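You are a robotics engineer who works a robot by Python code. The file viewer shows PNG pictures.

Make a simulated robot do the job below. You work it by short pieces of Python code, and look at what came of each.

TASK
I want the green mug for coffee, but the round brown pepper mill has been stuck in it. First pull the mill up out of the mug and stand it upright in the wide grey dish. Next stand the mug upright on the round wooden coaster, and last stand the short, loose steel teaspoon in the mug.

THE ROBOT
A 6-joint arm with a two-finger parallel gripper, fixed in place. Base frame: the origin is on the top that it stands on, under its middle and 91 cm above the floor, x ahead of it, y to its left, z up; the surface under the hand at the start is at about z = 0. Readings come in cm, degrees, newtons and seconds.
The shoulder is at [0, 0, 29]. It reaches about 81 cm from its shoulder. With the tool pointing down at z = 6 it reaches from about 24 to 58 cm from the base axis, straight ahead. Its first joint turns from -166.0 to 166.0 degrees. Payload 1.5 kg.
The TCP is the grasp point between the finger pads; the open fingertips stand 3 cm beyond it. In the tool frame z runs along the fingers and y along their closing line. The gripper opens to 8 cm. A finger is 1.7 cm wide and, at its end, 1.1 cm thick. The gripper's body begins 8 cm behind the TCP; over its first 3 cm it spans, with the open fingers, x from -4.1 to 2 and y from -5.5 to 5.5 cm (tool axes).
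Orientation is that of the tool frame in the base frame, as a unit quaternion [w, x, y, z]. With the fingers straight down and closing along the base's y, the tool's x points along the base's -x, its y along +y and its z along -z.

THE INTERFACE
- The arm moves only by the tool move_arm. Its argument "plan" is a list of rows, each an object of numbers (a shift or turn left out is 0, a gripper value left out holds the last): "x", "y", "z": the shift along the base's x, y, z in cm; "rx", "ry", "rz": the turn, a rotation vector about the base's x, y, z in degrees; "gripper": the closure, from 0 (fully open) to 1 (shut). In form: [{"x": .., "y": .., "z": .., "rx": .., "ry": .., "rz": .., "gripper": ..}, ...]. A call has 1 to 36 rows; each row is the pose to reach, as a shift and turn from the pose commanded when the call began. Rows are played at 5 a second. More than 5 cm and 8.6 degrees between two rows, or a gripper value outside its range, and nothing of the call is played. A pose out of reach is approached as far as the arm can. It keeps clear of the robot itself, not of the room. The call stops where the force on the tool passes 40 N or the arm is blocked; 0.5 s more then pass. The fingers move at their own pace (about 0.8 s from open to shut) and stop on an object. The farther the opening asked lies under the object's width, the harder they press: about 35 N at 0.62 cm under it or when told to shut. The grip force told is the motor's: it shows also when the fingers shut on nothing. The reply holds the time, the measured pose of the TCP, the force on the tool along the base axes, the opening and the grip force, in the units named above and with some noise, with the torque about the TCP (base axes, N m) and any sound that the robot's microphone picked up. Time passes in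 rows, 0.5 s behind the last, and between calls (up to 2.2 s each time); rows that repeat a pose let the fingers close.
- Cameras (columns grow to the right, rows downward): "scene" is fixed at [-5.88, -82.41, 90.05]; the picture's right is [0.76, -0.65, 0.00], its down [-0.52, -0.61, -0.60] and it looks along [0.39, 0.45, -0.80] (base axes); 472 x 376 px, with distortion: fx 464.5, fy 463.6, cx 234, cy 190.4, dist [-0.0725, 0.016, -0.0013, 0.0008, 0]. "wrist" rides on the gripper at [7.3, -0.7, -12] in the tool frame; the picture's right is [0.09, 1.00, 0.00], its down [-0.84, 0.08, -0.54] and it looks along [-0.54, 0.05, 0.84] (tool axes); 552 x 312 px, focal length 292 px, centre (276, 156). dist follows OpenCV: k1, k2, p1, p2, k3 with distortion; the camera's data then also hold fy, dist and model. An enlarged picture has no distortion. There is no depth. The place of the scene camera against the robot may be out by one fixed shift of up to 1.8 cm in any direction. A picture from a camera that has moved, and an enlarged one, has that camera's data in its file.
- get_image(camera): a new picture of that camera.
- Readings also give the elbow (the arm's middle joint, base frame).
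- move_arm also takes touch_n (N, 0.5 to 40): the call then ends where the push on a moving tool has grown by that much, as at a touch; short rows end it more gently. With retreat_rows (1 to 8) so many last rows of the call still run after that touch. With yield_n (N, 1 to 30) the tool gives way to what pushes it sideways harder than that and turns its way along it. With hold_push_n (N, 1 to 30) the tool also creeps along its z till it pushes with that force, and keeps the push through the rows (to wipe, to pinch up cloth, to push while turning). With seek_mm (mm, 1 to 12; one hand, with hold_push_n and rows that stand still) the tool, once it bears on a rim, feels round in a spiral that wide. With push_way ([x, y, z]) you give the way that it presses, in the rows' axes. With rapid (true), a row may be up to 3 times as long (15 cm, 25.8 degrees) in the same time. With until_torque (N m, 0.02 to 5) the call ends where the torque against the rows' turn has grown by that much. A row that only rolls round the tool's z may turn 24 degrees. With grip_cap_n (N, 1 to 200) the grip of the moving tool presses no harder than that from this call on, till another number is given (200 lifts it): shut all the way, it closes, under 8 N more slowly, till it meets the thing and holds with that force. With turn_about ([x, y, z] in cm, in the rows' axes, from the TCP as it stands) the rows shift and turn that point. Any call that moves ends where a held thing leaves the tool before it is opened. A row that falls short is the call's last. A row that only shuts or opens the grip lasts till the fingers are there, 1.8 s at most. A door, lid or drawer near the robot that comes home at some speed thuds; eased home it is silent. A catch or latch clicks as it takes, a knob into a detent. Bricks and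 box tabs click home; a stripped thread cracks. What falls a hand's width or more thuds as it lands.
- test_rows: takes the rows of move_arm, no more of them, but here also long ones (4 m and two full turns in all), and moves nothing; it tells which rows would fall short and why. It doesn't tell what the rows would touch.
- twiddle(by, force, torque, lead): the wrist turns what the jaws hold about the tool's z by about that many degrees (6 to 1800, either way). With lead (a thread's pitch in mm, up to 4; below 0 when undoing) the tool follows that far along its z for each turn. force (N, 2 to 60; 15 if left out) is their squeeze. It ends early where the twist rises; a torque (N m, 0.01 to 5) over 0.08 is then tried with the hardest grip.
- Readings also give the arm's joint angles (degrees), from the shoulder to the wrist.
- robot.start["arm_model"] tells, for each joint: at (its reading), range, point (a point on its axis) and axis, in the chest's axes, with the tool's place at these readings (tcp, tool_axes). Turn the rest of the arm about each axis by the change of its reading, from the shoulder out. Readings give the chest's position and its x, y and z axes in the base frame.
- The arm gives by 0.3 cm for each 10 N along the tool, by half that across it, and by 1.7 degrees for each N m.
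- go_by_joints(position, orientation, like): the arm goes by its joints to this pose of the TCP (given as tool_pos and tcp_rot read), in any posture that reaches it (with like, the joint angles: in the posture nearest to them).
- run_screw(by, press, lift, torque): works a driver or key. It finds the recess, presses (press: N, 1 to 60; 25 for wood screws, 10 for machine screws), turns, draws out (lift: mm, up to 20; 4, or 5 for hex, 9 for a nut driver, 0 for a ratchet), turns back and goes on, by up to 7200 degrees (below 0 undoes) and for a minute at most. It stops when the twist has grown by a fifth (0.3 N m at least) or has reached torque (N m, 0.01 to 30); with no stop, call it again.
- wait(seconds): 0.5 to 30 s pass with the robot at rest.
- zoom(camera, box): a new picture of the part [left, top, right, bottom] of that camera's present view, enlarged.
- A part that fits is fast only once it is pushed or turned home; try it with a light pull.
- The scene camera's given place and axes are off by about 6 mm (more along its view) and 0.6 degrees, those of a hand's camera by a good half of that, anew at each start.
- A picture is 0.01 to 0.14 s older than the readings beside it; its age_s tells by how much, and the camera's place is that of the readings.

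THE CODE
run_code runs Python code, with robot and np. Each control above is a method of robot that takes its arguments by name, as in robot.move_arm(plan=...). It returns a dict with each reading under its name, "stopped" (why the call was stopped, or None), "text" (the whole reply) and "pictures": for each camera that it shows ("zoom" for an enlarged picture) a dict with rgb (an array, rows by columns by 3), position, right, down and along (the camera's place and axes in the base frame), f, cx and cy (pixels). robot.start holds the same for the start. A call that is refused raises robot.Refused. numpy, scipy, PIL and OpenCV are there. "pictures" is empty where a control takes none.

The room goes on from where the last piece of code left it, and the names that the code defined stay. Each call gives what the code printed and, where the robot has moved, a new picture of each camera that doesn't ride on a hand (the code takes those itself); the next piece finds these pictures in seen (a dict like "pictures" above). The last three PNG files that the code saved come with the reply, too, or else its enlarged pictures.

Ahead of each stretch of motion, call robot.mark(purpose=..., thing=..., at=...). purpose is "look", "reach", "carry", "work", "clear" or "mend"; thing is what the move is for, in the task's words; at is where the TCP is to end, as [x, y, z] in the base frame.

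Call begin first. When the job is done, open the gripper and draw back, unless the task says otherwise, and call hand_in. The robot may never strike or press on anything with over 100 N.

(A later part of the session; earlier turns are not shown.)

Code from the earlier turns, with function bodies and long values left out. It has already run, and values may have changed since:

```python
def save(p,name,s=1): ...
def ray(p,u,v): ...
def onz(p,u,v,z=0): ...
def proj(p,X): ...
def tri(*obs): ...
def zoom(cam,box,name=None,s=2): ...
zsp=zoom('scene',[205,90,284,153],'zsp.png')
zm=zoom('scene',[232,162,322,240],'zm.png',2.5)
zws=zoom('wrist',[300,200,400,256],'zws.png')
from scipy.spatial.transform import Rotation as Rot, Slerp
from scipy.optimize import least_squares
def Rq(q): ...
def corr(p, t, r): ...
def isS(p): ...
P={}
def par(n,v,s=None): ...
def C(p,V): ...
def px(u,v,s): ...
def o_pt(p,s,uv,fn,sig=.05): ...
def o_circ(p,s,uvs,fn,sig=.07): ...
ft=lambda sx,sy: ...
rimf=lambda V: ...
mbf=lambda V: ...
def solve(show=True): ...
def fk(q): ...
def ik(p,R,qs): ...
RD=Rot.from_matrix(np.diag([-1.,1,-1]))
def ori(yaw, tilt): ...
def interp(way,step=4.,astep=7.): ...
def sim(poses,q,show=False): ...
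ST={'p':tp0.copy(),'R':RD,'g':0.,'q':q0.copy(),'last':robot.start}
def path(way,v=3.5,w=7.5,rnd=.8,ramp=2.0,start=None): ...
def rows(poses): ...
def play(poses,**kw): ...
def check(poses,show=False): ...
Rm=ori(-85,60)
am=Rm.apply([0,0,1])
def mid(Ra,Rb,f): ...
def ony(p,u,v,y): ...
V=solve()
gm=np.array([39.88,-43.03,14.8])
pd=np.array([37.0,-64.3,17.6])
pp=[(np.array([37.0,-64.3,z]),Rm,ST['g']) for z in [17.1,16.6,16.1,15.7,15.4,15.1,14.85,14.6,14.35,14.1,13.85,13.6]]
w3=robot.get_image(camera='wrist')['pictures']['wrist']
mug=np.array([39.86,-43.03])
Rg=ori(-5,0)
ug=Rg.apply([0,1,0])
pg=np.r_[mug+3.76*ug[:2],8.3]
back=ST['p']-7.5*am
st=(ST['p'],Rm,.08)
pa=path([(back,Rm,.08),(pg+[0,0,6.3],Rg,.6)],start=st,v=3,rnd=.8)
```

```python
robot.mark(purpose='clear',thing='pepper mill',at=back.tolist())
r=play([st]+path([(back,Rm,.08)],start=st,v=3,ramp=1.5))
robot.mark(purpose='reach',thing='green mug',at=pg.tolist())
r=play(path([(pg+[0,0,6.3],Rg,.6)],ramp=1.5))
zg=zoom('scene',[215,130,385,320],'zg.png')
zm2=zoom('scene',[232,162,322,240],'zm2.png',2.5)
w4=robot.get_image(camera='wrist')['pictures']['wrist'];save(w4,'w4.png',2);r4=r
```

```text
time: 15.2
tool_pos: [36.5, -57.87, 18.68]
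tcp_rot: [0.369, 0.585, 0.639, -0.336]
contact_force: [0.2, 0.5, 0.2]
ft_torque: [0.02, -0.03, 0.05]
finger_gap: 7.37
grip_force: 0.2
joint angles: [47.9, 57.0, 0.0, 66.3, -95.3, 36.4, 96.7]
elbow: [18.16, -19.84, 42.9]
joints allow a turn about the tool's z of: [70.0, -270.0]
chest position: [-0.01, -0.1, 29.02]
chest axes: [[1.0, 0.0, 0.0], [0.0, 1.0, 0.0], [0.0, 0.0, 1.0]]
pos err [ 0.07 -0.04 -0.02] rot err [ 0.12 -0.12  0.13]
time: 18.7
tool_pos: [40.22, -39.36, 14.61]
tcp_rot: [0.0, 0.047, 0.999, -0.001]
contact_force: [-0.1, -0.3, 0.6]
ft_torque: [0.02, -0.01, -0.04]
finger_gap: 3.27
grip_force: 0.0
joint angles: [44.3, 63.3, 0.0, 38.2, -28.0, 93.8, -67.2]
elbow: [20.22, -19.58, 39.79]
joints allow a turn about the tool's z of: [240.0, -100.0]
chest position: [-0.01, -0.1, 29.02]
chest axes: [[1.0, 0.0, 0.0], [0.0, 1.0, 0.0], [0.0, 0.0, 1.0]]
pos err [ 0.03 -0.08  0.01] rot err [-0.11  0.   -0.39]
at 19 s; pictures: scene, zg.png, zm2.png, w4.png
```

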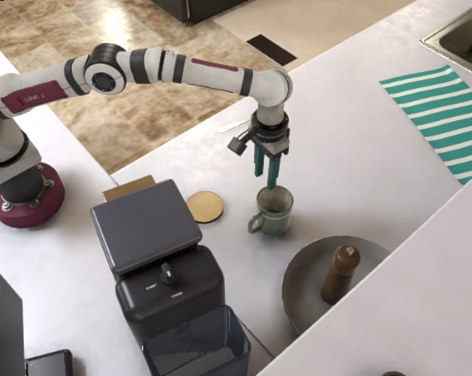

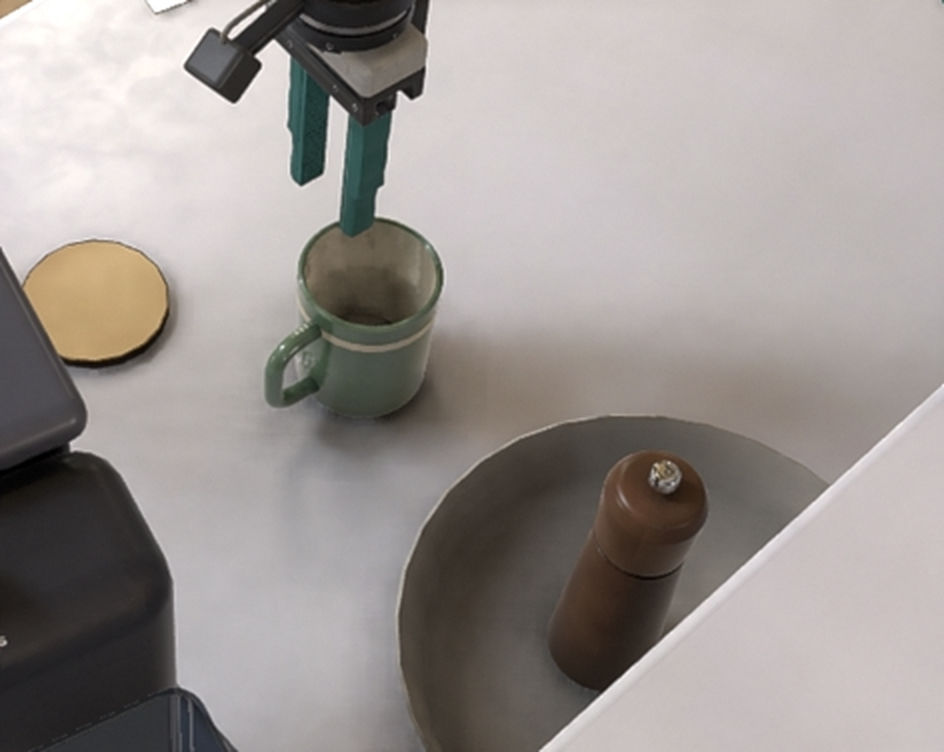

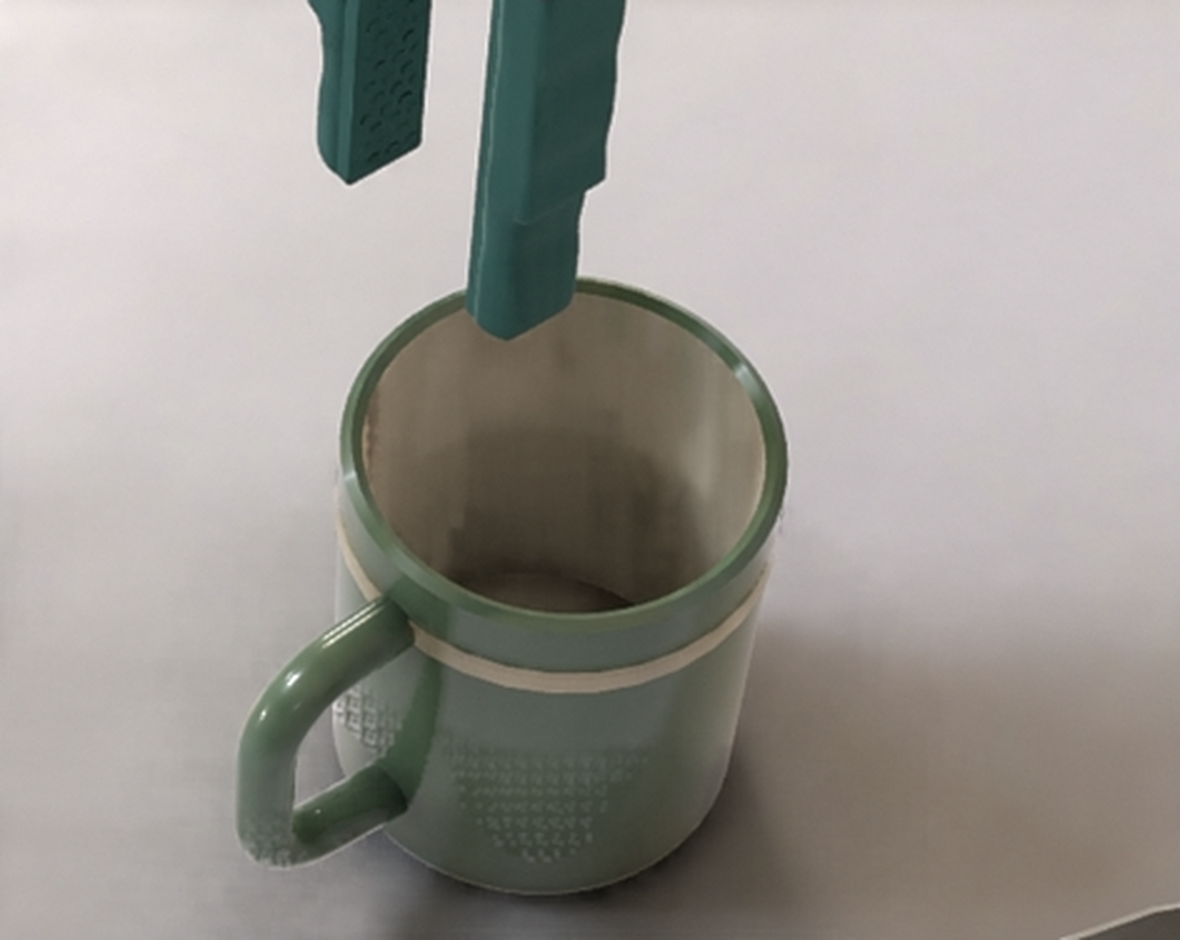

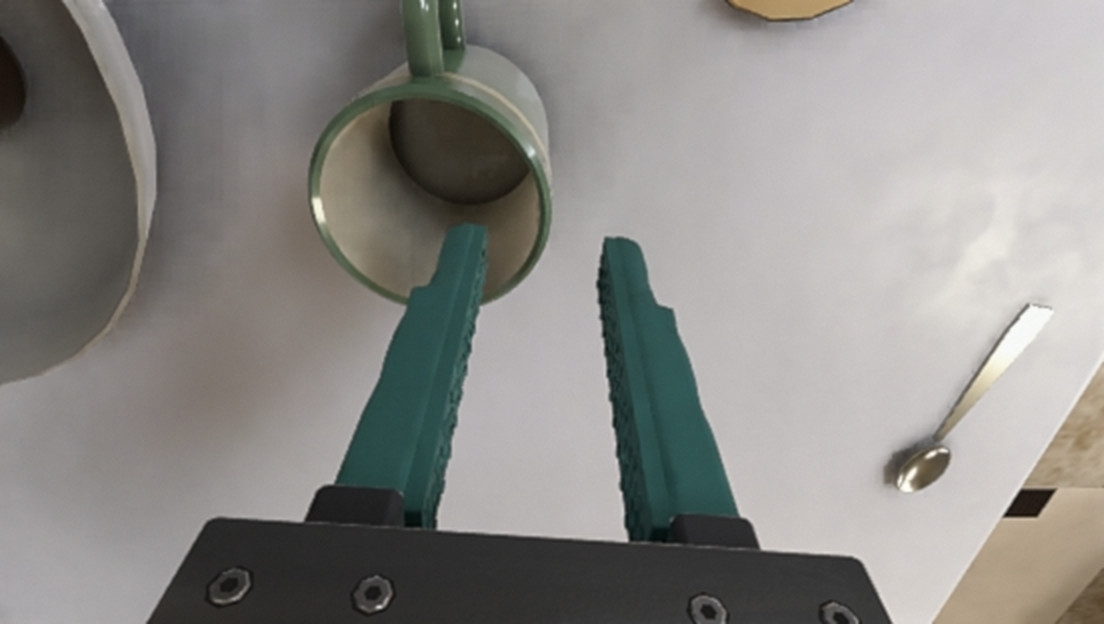

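```python
z4m=zoom('wrist',[90,15,340,156],'z4m.png')
z4s=zoom('wrist',[365,145,552,251],'z4s.png')
z4c=zoom('wrist',[348,0,442,53],'z4c.png')
```

```text
at 19 s; pictures: z4m.png, z4s.png, z4c.png
```

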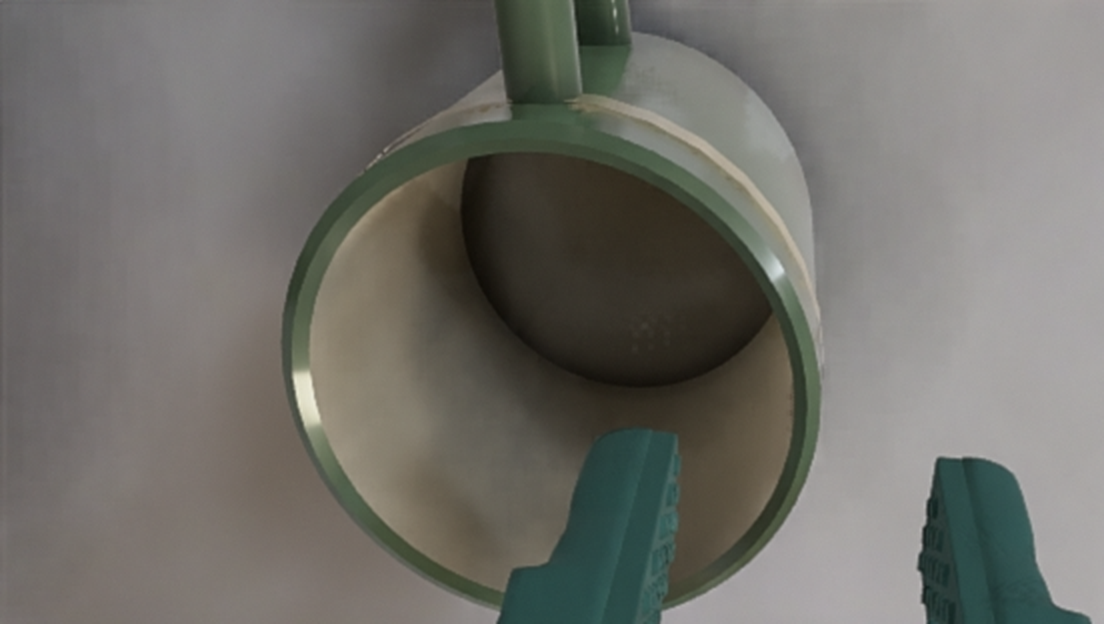

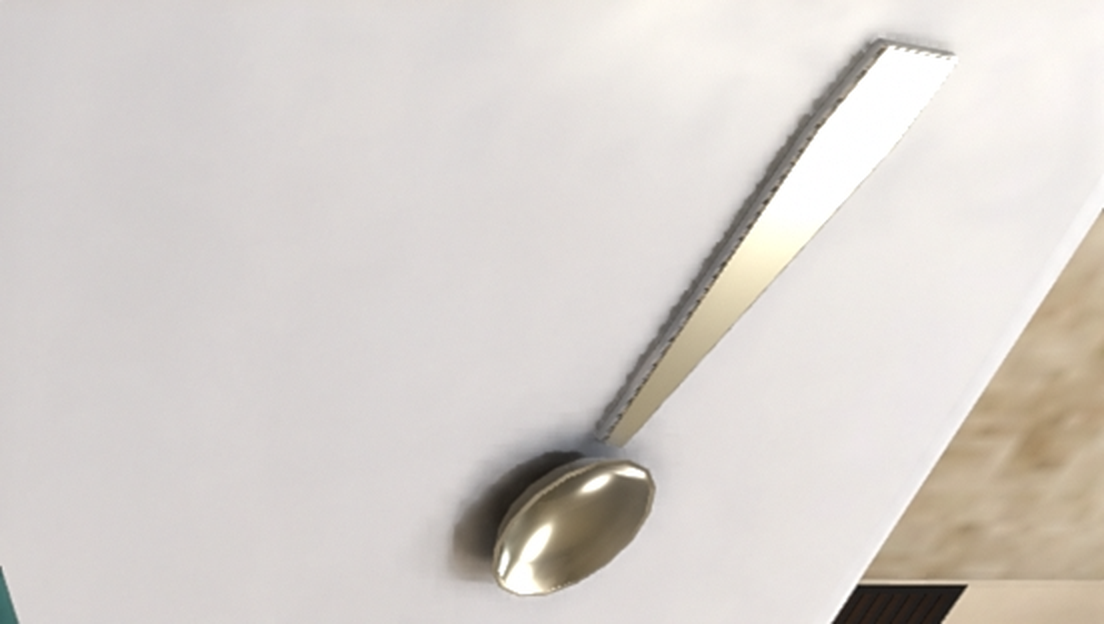

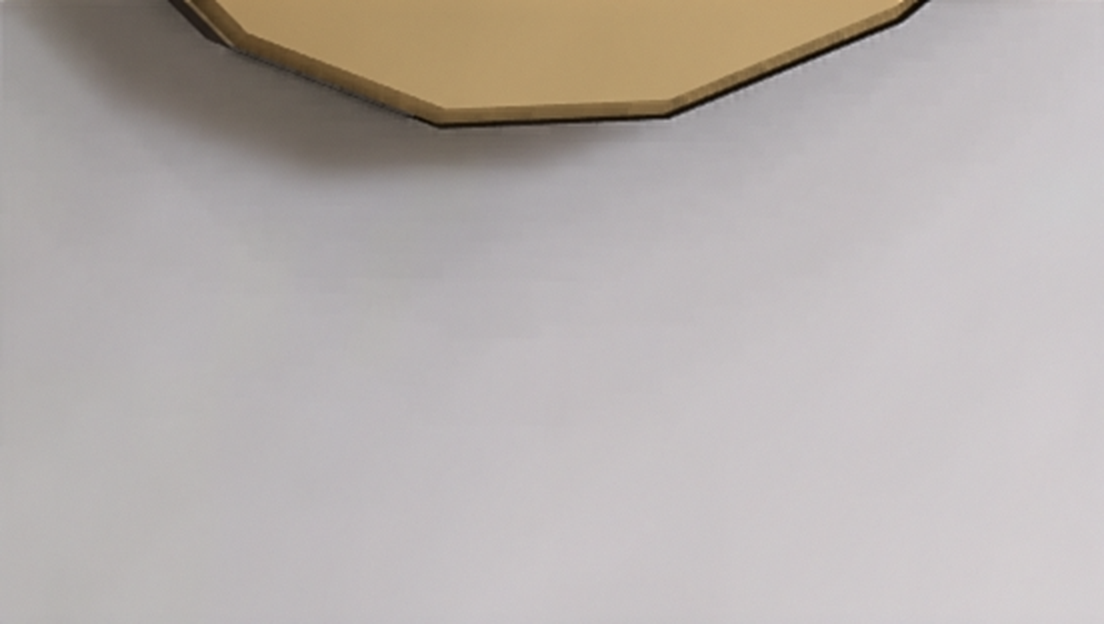

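```python
P.pop('edge')
rinf=lambda V:(*V['mug'],V['rim'][0],V['rin'][0])
o_circ(z4m,2,[(282,350),(296,270),(340,198),(300,435),(350,520),(420,578),(495,610),(670,609),(740,570),(795,500),(820,410)],rimf,.07)
o_circ(z4m,2,[(309,350),(325,270),(380,200),(470,158),(540,153),(640,180),(720,237),(775,315),(794,400),(775,480),(730,547),(675,585),(500,592),(430,560),(360,497),(322,425)],rinf,.1)
o_circ(z4m,2,[(640,33),(700,52),(760,100),(798,160)],mbf,.1)
par('mf',[.8,3.3],[.5,.5])
o_circ(z4m,2,[(467,162),(461,215),(478,282),(530,348),(600,382),(670,385),(735,355),(770,318)],lambda V:(*V['mug'],*V['mf']),.1)
o_circ(z4c,2,[(235,48),(440,125),(670,117),(900,18)],lambda V:V['co'])
o_pt(z4s,2,(614,445),lambda V:V['neck'],.1)
par('e1',[49,-13,.3]);par('e2',[49,-12,.3]);par('bc',[61,-15,.8])
o_pt(z4s,2,(886,45),lambda V:V['e1'],.08);o_pt(zsp,2,(181,513),lambda V:V['e1'],.08)
o_pt(z4s,2,(959,57),lambda V:V['e2'],.08);o_pt(zsp,2,(149,470),lambda V:V['e2'],.08)
o_pt(z4s,2,(575,527),lambda V:V['bc'],.1);o_pt(zsp,2,(642,288),lambda V:V['bc'],.1);o_pt(zws,2,(490,411),lambda V:V['bc'],.1)
R4=Rq(r4['tcp_rot']);p4=np.array(r4['tool_pos'])
o_pt(zm2,2.5,(349,186),lambda V:p4+R4.apply([V['tip'][1],1.65,V['tip'][0]]),.07)
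o_pt(zm2,2.5,(422,146),lambda V:p4+R4.apply([-V['tip'][1],1.65,V['tip'][0]]),.07)
V=solve()
zc=C(zsp,V);print('spoon tip',onz(zc,731/2,264/2,V['bc'][2]),'bowl back',onz(zc,553/2,312/2,V['bc'][2]))
```

```text
st [ 0.37 -0.28  0.95] +- [0.15 0.22 0.16]
sr [ 0.65 -0.06 -0.02] +- [0.12 0.09 0.08]
wt [ 0.23 -0.17 -0.82] +- [0.04 0.06 0.06]
wr [ 0.15 -0.02 -0.26] +- [0.08 0.08 0.09]
tip [2.78 0.83 4.01] +- [0.09 0.02 0.02]
baseR [8.46] +- [0.07]
co [ 30.62 -29.57   0.8    4.49] +- [0.05 0.05 0.08 0.01]
mug [ 39.78 -43.01] +- [0.03 0.03]
rim [9.36 3.94] +- [0.05 0.02]
mb [0.34 3.75] +- [0.12 0.05]
dish [ 36.95 -67.54   6.14  13.3 ] +- [0.07 0.13 0.08 0.08]
neck [ 59.24 -14.37   0.26] +- [0.15 0.12 0.13]
mill [ 39.82 -43.01] +- [0.05 0.05]
groove [12.84  2.3 ] +- [0.14 0.06]
knob [18.72] +- [0.08]
rin [3.55] +- [0.03]
mf [0.6  3.39] +- [0.28 0.09]
e1 [ 48.58 -13.61   0.89] +- [0.6  0.82 0.97]
e2 [ 49.02 -11.91   0.64] +- [0.53 0.74 0.85]
bc [ 61.38 -14.77   0.67] +- [0.29 0.22 0.31]
[0.6, 1.0, 0.6, 0.8, 0.5, 0.2, 0.5, 0.5, 0.3, 0.2, 0.7, 1.2, 0.4, 0.9, 0.4, 0.5, 0.3, 0.3, 0.1, 0.2, 0.2, 0.5, 0.6, 0.6, 0.5, 0.4, 0.3, 0.3, 0.2, 0.4, 0.2, 0.1, 0.1, 0.1, 0.1, 0.6, 0.4, 0.2, 1.3, 1.3]
spoon tip [ 63.55 -15.56   0.67] bowl back [ 59.34 -14.05   0.67]
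at 19 s; pictures: none, as the robot has not moved
```

```python
mug=np.array([39.79,-43.0]);pg=np.r_[mug+3.68*ug[:2],8.2]
robot.mark(purpose='reach',thing='green mug',at=pg.tolist())
r=play(path([(pg,Rg,.72)],v=2)+[(pg,Rg,1.)]);r5=r
zm3=zoom('scene',[232,162,322,240],'zm3.png',2.5)
w5=robot.get_image(camera='wrist')['pictures']['wrist'];save(w5,'w5.png',2)
```

```text
time: 20.8
tool_pos: [40.22, -39.46, 8.2]
tcp_rot: [0.0, 0.045, 0.999, -0.002]
contact_force: [-0.5, -1.0, 2.6]
ft_torque: [-0.26, -0.01, 0.01]
finger_gap: 0.51
grip_force: 34.7
joint angles: [44.4, 67.8, 0.0, 42.4, -23.9, 82.5, -62.8]
elbow: [20.91, -20.05, 37.42]
joints allow a turn about the tool's z of: [230.0, -110.0]
chest position: [-0.01, -0.1, 29.02]
chest axes: [[1.0, 0.0, 0.0], [0.0, 1.0, 0.0], [0.0, 0.0, 1.0]]
pos err [ 0.11 -0.13  0.  ] rot err [-0.23  0.01 -0.16]
at 21 s; pictures: scene, zm3.png, w5.png
```

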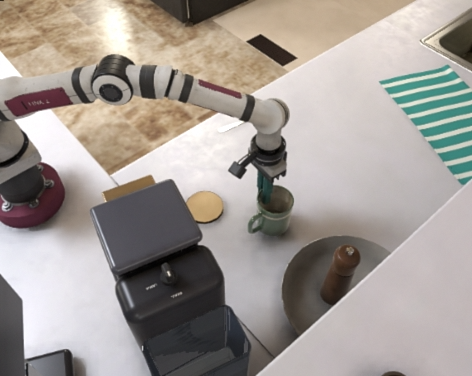

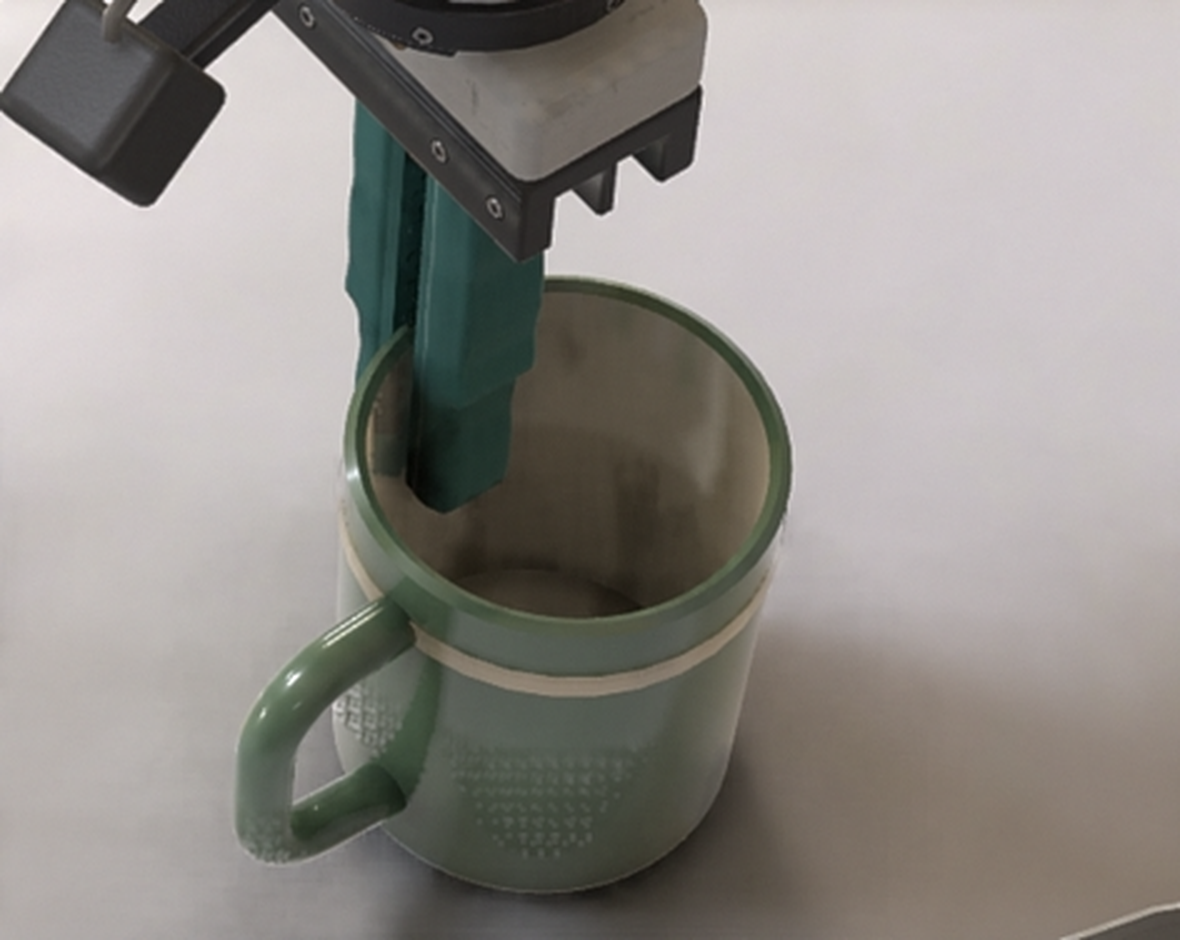

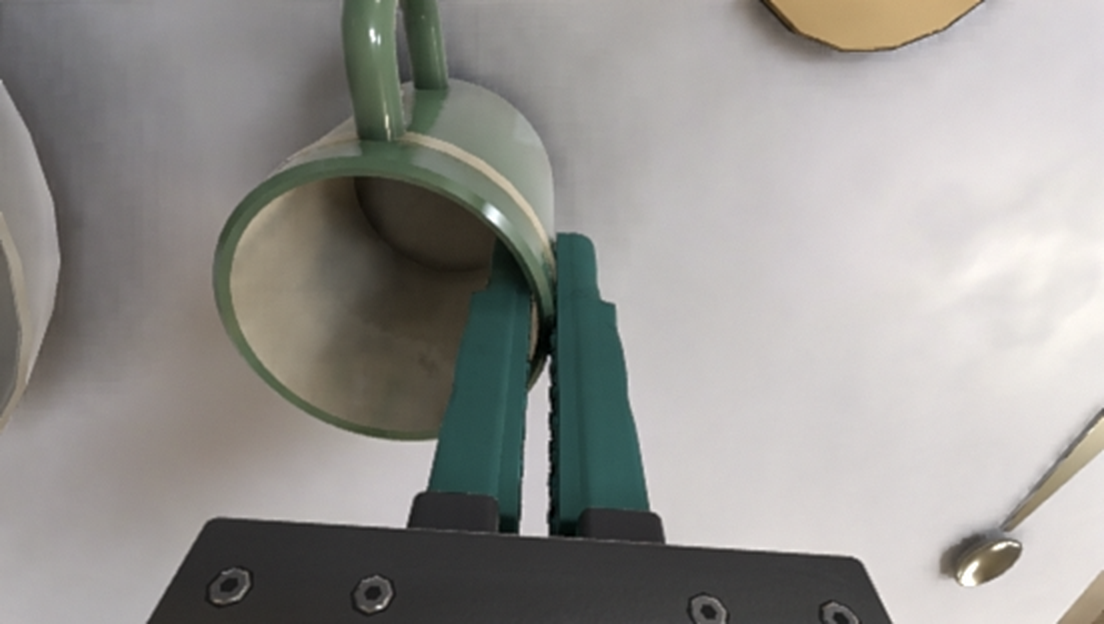

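```python
pc=np.array([31.03,-26.03,9.0])
robot.mark(purpose='carry',thing='green mug',at=pc.tolist())
pp=path([(pg+[-.3,.4,3.6],Rg),(pc+[.4,-.6,3.3],Rg),(pc+[0,0,1.5],Rg)],v=2.4,rnd=.6)
r=play(pp);r6=r
zm4=zoom('scene',[160,145,260,235],'zm4.png',2.5)
w6=robot.get_image(camera='wrist')['pictures']['wrist'];save(w6,'w6.png',2)
z6=zoom('wrist',[100,15,360,162],'z6.png')
```

```text
time: 23.4
tool_pos: [31.12, -26.17, 10.99]
tcp_rot: [0.001, 0.045, 0.999, 0.001]
contact_force: [0.0, -1.0, 0.4]
ft_torque: [0.0, 0.0, -0.03]
finger_gap: 0.0
grip_force: 27.0
joint angles: [40.1, 34.9, 0.0, 102.6, -13.0, 49.7, -48.0]
elbow: [14.94, -12.56, 52.06]
joints allow a turn about the tool's z of: [220.0, -120.0]
chest position: [-0.01, -0.1, 29.02]
chest axes: [[1.0, 0.0, 0.0], [0.0, 1.0, 0.0], [0.0, 0.0, 1.0]]
stopped in row 11: the held thing left the tool; the commanded pose is now the measured one
STOPPED stopped in row 11: the held thing left the tool; the commanded pose is now the measured one
pos err [ 0.09 -0.14  0.49] rot err [ 0.11 -0.12 -0.16]
at 23 s; pictures: scene, zm4.png, w6.png, z6.png
```

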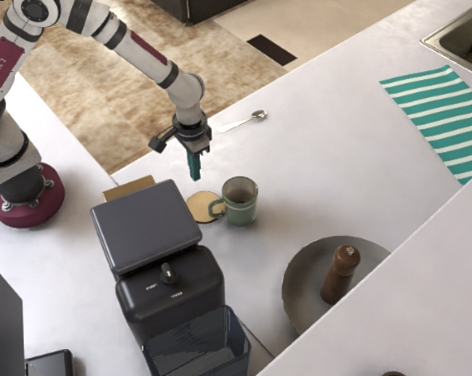

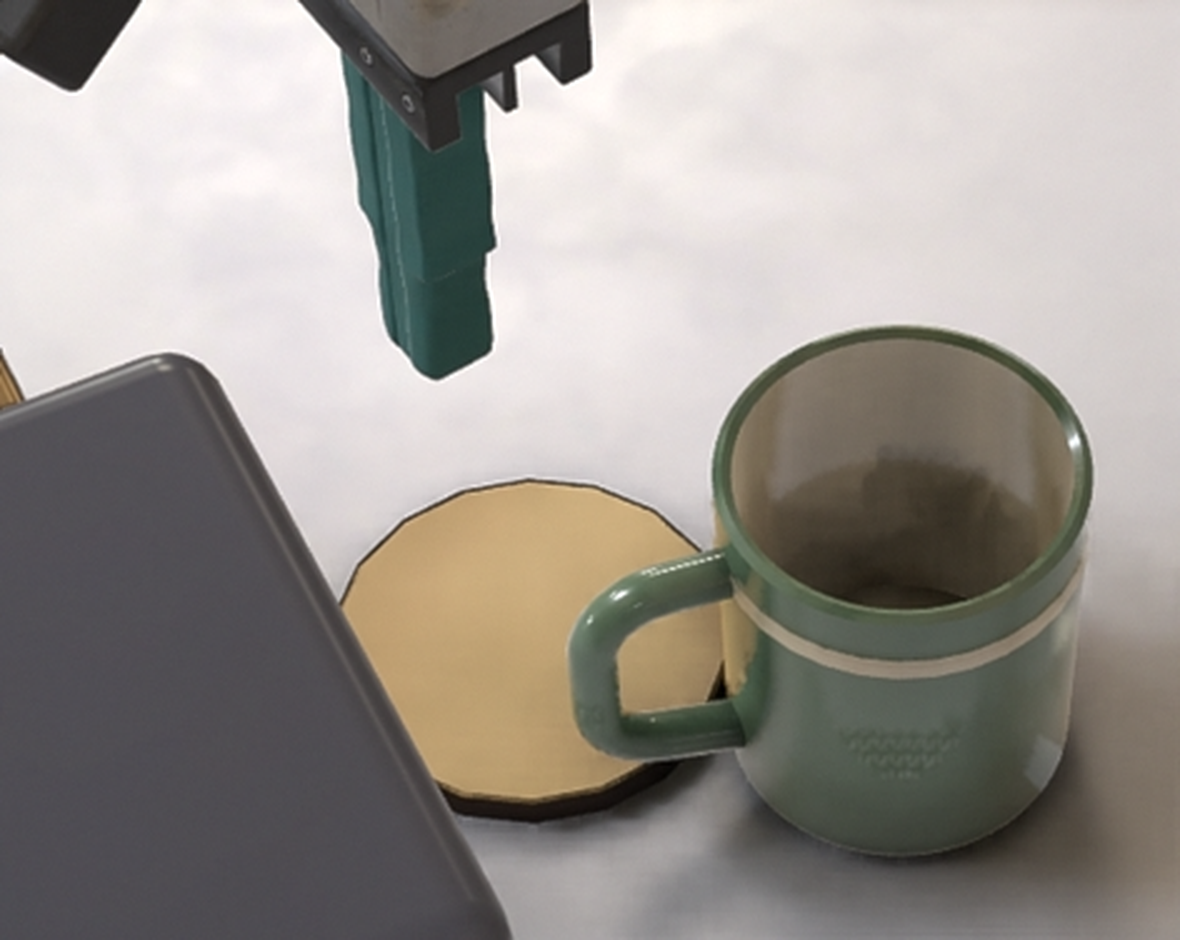

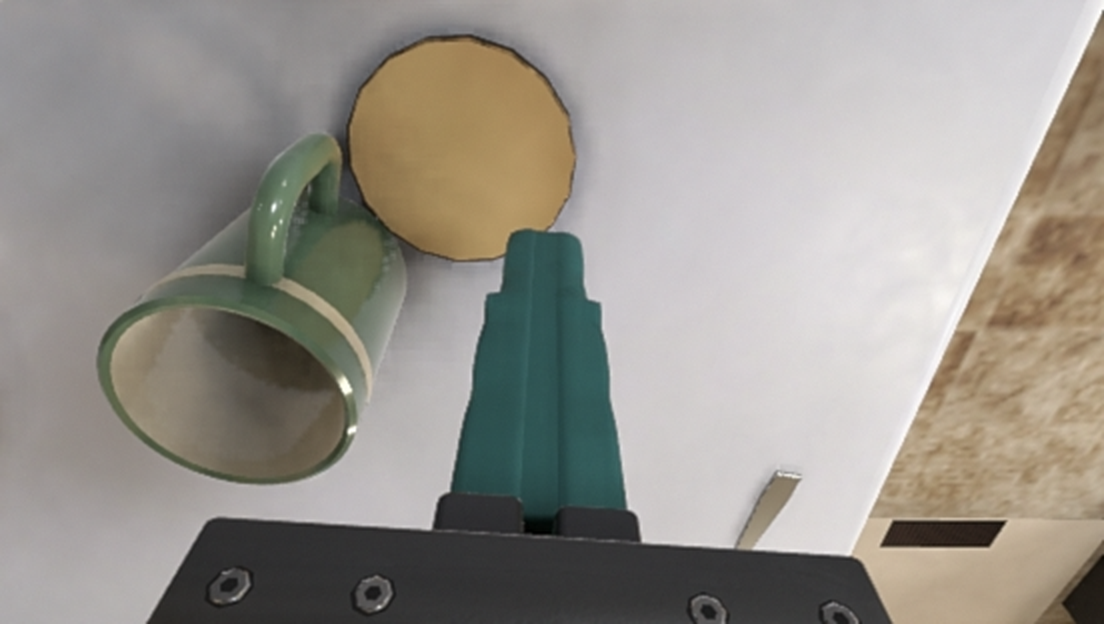

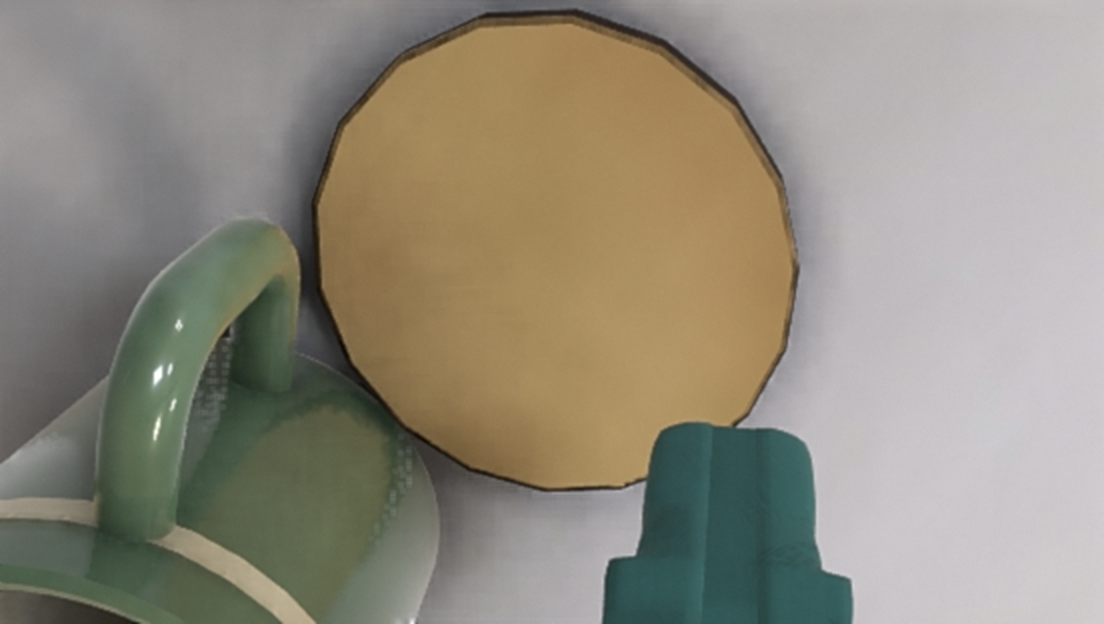

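```python
print([ (np.round(p,1).tolist(),g) for p,_,g in pp])
def fitc(p,s,uvs,z):
    q=C(p,V);X=np.array([onz(q,u/s,v/s,z)[:2] for u,v in uvs])
    f=least_squares(lambda c:np.hypot(*(X-c[:2]).T)-c[2],np.r_[X.mean(0),4])
    return f.x,round(float(np.abs(f.fun).max()),2)
print('rim scene',fitc(zm4,2.5,[(712,475),(735,400),(810,342),(900,324),(990,345),(1065,400),(1093,475),(1070,548),(1000,600),(900,620),(810,600),(735,545)],9.36))
print('rim wrist',fitc(w6,2,[(97,365),(112,322),(115,418),(180,465),(265,485),(330,468),(358,420)],9.36))
print('base scene',fitc(zm4,2.5,[(745,775),(790,825),(850,850),(910,855),(980,838),(1040,795),(1067,740)],.34))
print('coaster wrist',fitc(z6,2,[(485,20),(575,16),(663,46),(737,106),(783,185),(799,267),(786,349),(748,415),(625,487),(547,491),(467,469),(398,423),(348,360),(318,286),(313,205),(338,124),(398,58)],.78))
print('coaster scene',fitc(zm4,2.5,[(357,567),(403,520),(463,490),(530,478),(598,484),(660,510),(700,550),(610,790),(535,803),(460,797)],.78))
```

```text
[([40.1, -39.3, 8.8], 1.0), ([39.9, -39.0, 10.3], 1.0), ([39.2, -38.0, 11.6], 1.0), ([38.0, -36.3, 11.9], 1.0), ([36.7, -34.4, 12.0], 1.0), ([35.5, -32.5, 12.1], 1.0), ([34.2, -30.7, 12.1], 1.0), ([32.9, -28.8, 12.2], 1.0), ([31.8, -27.1, 11.9], 1.0), ([31.2, -26.3, 10.9], 1.0), ([31.0, -26.0, 10.5], 1.0)]
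rim scene (array([ 35.72, -36.28,   3.93]), 0.09)
rim wrist (array([ 35.59, -36.02,   3.94]), 0.09)
base scene (array([ 35.78, -36.22,   3.83]), 0.03)
coaster wrist (array([ 30.65, -29.43,   4.49]), 0.03)
coaster scene (array([ 30.65, -29.54,   4.52]), 0.05)
at 23 s; pictures: none, as the robot has not moved
```

```python
ST['g']=1.
mug=np.array([35.68,-36.13])
Rg2=Rot.from_euler('z',-12,degrees=True)*Rot.from_euler('x',-1.1,degrees=True)*RD
u2=ori(-12,0).apply([0,1,0]);pg2=np.r_[mug+3.62*u2[:2],6.8]
robot.mark(purpose='mend',thing='green mug',at=pg2.tolist())
pp=path([([32.8,-28.2,14.2],mid(ST['R'],Rg2,.4),.68),(np.r_[pg2[:2],14.4],Rg2,.62),(pg2,Rg2,.7)],v=2.2,rnd=.55)
for p,R,g in pp: print(p,'radial',round(float((p[:2]-mug)@u2[:2]),2),'lat',round(float(np.cross(np.r_[p[:2]-mug,0],u2)[2]),2),'dist',np.hypot(*(p[:2]-mug)).round(2),'tip z',round(p[2]-3,2),round(g,2))
```

```text
[ 31.34 -26.44  11.41] radial 8.58 lat -6.26 dist 10.62 tip z 8.41 0.96
[ 32.01 -27.24  12.66] radial 7.93 lat -5.44 dist 9.61 tip z 9.66 0.83
[ 33.02 -28.47  13.92] radial 6.94 lat -4.19 dist 8.11 tip z 10.92 0.68
[ 34.33 -30.04  14.27] radial 5.67 lat -2.59 dist 6.23 tip z 11.27 0.65
[ 35.64 -31.63  14.24] radial 4.39 lat -0.97 dist 4.5 tip z 11.24 0.63
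[ 36.35 -32.49  13.21] radial 3.7 lat -0.1 dist 3.7 tip z 10.21 0.63
[ 36.43 -32.59  11.16] radial 3.62 lat -0.0 dist 3.62 tip z 8.16 0.65
[ 36.43 -32.59   8.98] radial 3.62 lat -0.0 dist 3.62 tip z 5.98 0.68
[ 36.43 -32.59   7.35] radial 3.62 lat -0.0 dist 3.62 tip z 4.35 0.69
[ 36.43 -32.59   6.8 ] radial 3.62 lat -0.0 dist 3.62 tip z 3.8 0.7
at 23 s; pictures: none, as the robot has not moved
```

```python
r=play(pp+[(pg2,Rg2,1.)]);r7=r
w7=robot.get_image(camera='wrist')['pictures']['wrist'];save(w7,'w7.png',2)
if not r['stopped'] and .3<r['finger_gap']<.8:
    robot.mark(purpose='carry',thing='green mug',at=[31.4,-26.0,7.6])
    r=play(path([(pg2+[0,0,2.],Rg2)],v=.9,ramp=1.5));r8=r
    w8=robot.get_image(camera='wrist')['pictures']['wrist'];save(w8,'w8.png',2)
zm5=zoom('scene',[160,145,260,235],'zm5.png',2.5)
```

```text
time: 26.2
tool_pos: [36.57, -32.64, 6.65]
tcp_rot: [-0.002, 0.106, 0.994, -0.01]
contact_force: [0.0, 1.1, 0.2]
ft_torque: [-0.09, 0.01, -0.03]
finger_gap: 0.52
grip_force: 34.7
joint angles: [41.3, 52.3, 0.0, 78.0, -16.8, 57.5, -43.5]
elbow: [19.2, -16.94, 45.16]
joints allow a turn about the tool's z of: [210.0, -130.0]
chest position: [-0.01, -0.1, 29.02]
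chest axes: [[1.0, 0.0, 0.0], [0.0, 1.0, 0.0], [0.0, 0.0, 1.0]]
pos err [ 0.14 -0.05 -0.15] rot err [-0.04  0.12 -0.18]
time: 27.3
tool_pos: [36.55, -32.58, 8.8]
tcp_rot: [-0.001, 0.105, 0.994, -0.008]
contact_force: [-0.2, -0.1, -3.5]
ft_torque: [0.12, -0.02, 0.01]
finger_gap: 0.51
grip_force: 35.2
joint angles: [41.4, 49.9, 0.0, 77.9, -17.3, 60.6, -45.0]
elbow: [18.54, -16.53, 45.84]
joints allow a turn about the tool's z of: [210.0, -120.0]
chest position: [-0.01, -0.1, 29.02]
chest axes: [[1.0, 0.0, 0.0], [0.0, 1.0, 0.0], [0.0, 0.0, 1.0]]
pos err [0.12 0.01 0.  ] rot err [ 0.18 -0.02 -0.06]
at 27 s; pictures: scene, w7.png, w8.png, zm5.png
```

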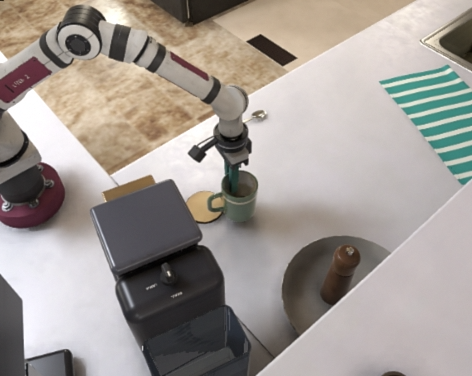

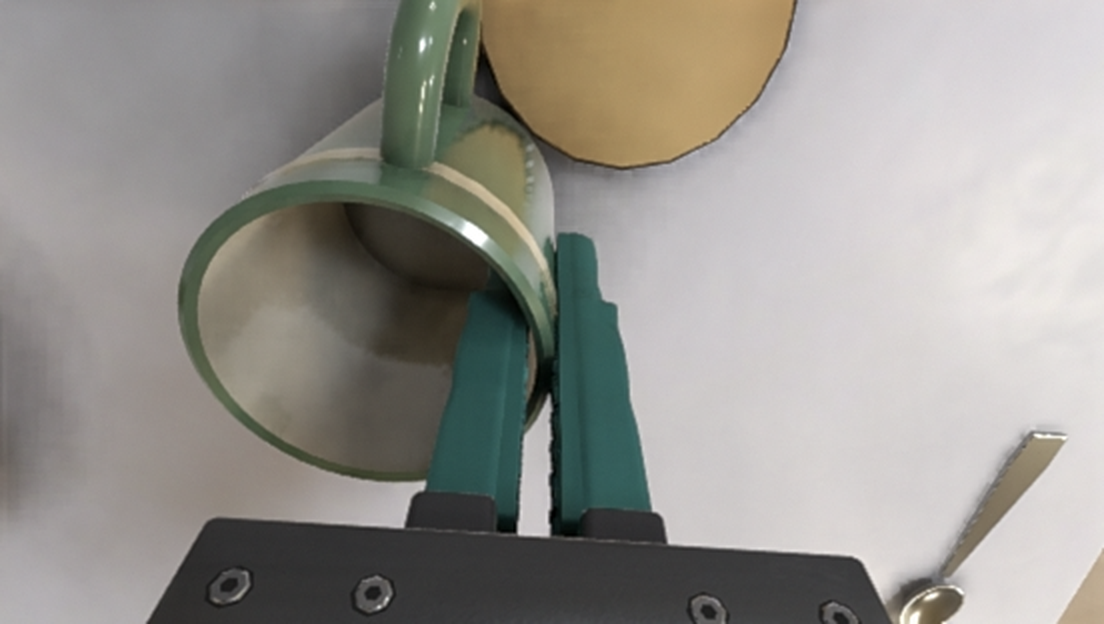

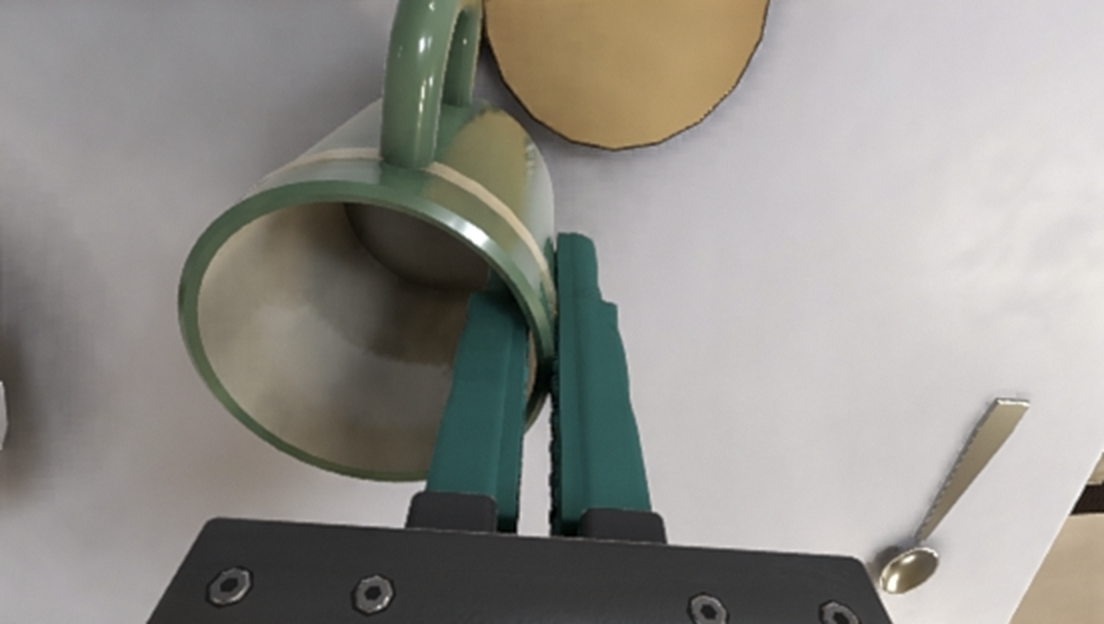

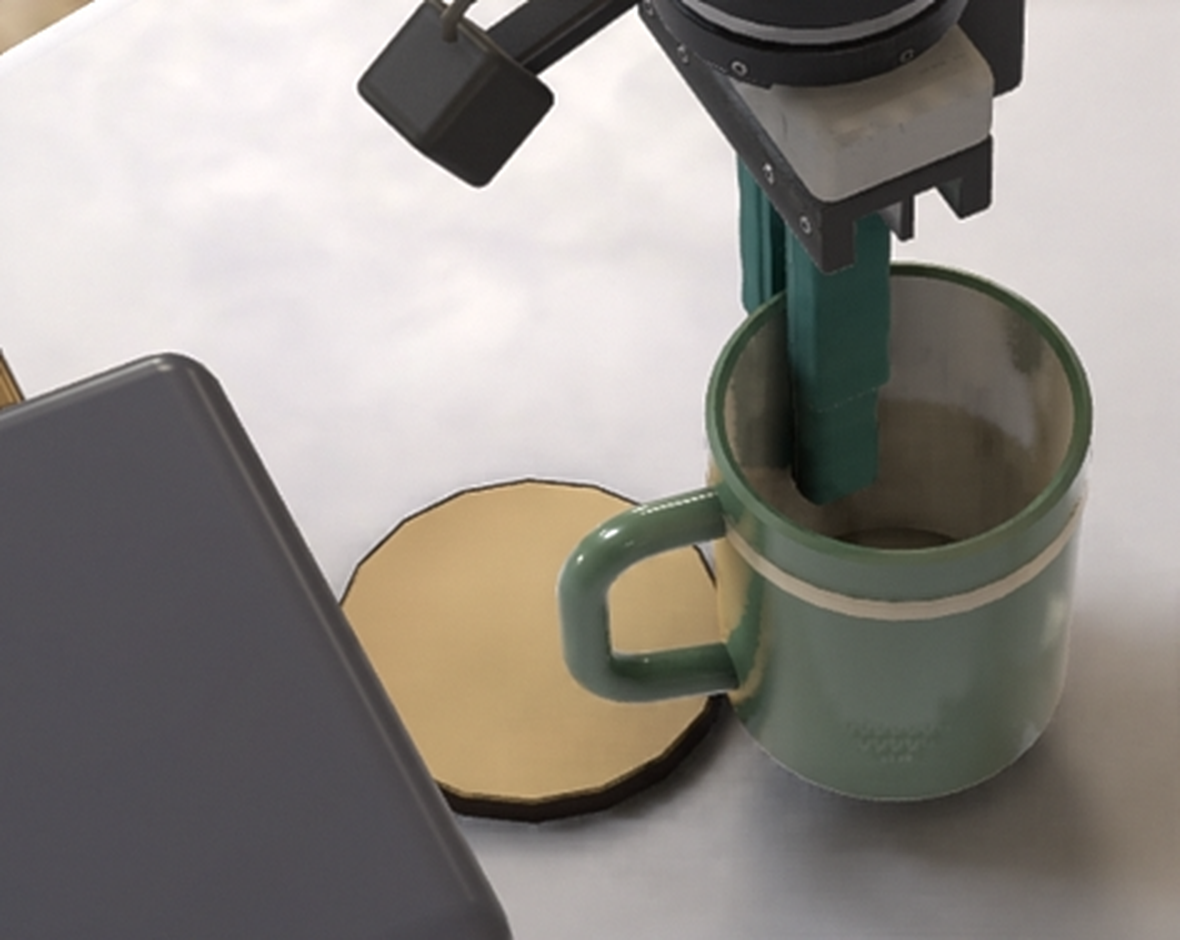

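```python
pc=pg2+[-5.02,6.6,0]
robot.mark(purpose='carry',thing='green mug',at=[pc[0],pc[1],7.5])
r=play(path([(pc+[0,0,1.8],Rg2)],v=1.6))
if not r['stopped'] and r['finger_gap']>.3 and r['contact_force'][2]<-1.5:
    r=play([(np.r_[pc[:2],z],Rg2,1.) for z in [8.3,8.0,7.8,7.6,7.4,7.2,7.0,6.8]],touch_n=3.5)
w9=robot.get_image(camera='wrist')['pictures']['wrist'];save(w9,'w9.png',2)
zm6=zoom('scene',[160,145,260,235],'zm6.png',2.5)
```

```text
time: 29.2
tool_pos: [31.44, -26.09, 8.52]
tcp_rot: [-0.002, 0.105, 0.994, -0.01]
contact_force: [-0.2, -0.9, -3.1]
ft_torque: [0.11, -0.02, 0.0]
finger_gap: 0.51
grip_force: 35.6
joint angles: [39.0, 37.8, 0.0, 103.2, -13.5, 44.9, -37.2]
elbow: [16.18, -13.08, 50.89]
joints allow a turn about the tool's z of: [210.0, -130.0]
chest position: [-0.01, -0.1, 29.02]
chest axes: [[1.0, 0.0, 0.0], [0.0, 1.0, 0.0], [0.0, 0.0, 1.0]]
pos err [ 0.03 -0.1  -0.08] rot err [-0.04  0.12 -0.06]
time: 30.9
tool_pos: [31.43, -26.0, 7.52]
tcp_rot: [-0.002, 0.105, 0.994, -0.01]
contact_force: [-1.0, -0.2, -2.7]
ft_torque: [0.06, -0.04, 0.01]
finger_gap: 0.51
grip_force: 34.8
joint angles: [38.9, 39.3, 0.0, 103.3, -13.1, 43.1, -36.5]
elbow: [16.33, -13.36, 50.48]
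joints allow a turn about the tool's z of: [210.0, -130.0]
chest position: [-0.01, -0.1, 29.02]
chest axes: [[1.0, 0.0, 0.0], [0.0, 1.0, 0.0], [0.0, 0.0, 1.0]]
stopped in row 6: the force on the tool changed by as much as was asked; the commanded pose now lies on the row's line, as far along as the tool got
STOPPED stopped in row 6: the force on the tool changed by as much as was asked; the commanded pose now lies on the row's line, as far along as the tool got
pos err [ 0.02 -0.01  0.72] rot err [-0.04  0.12 -0.06]
at 31 s; pictures: scene, w9.png, zm6.png
```

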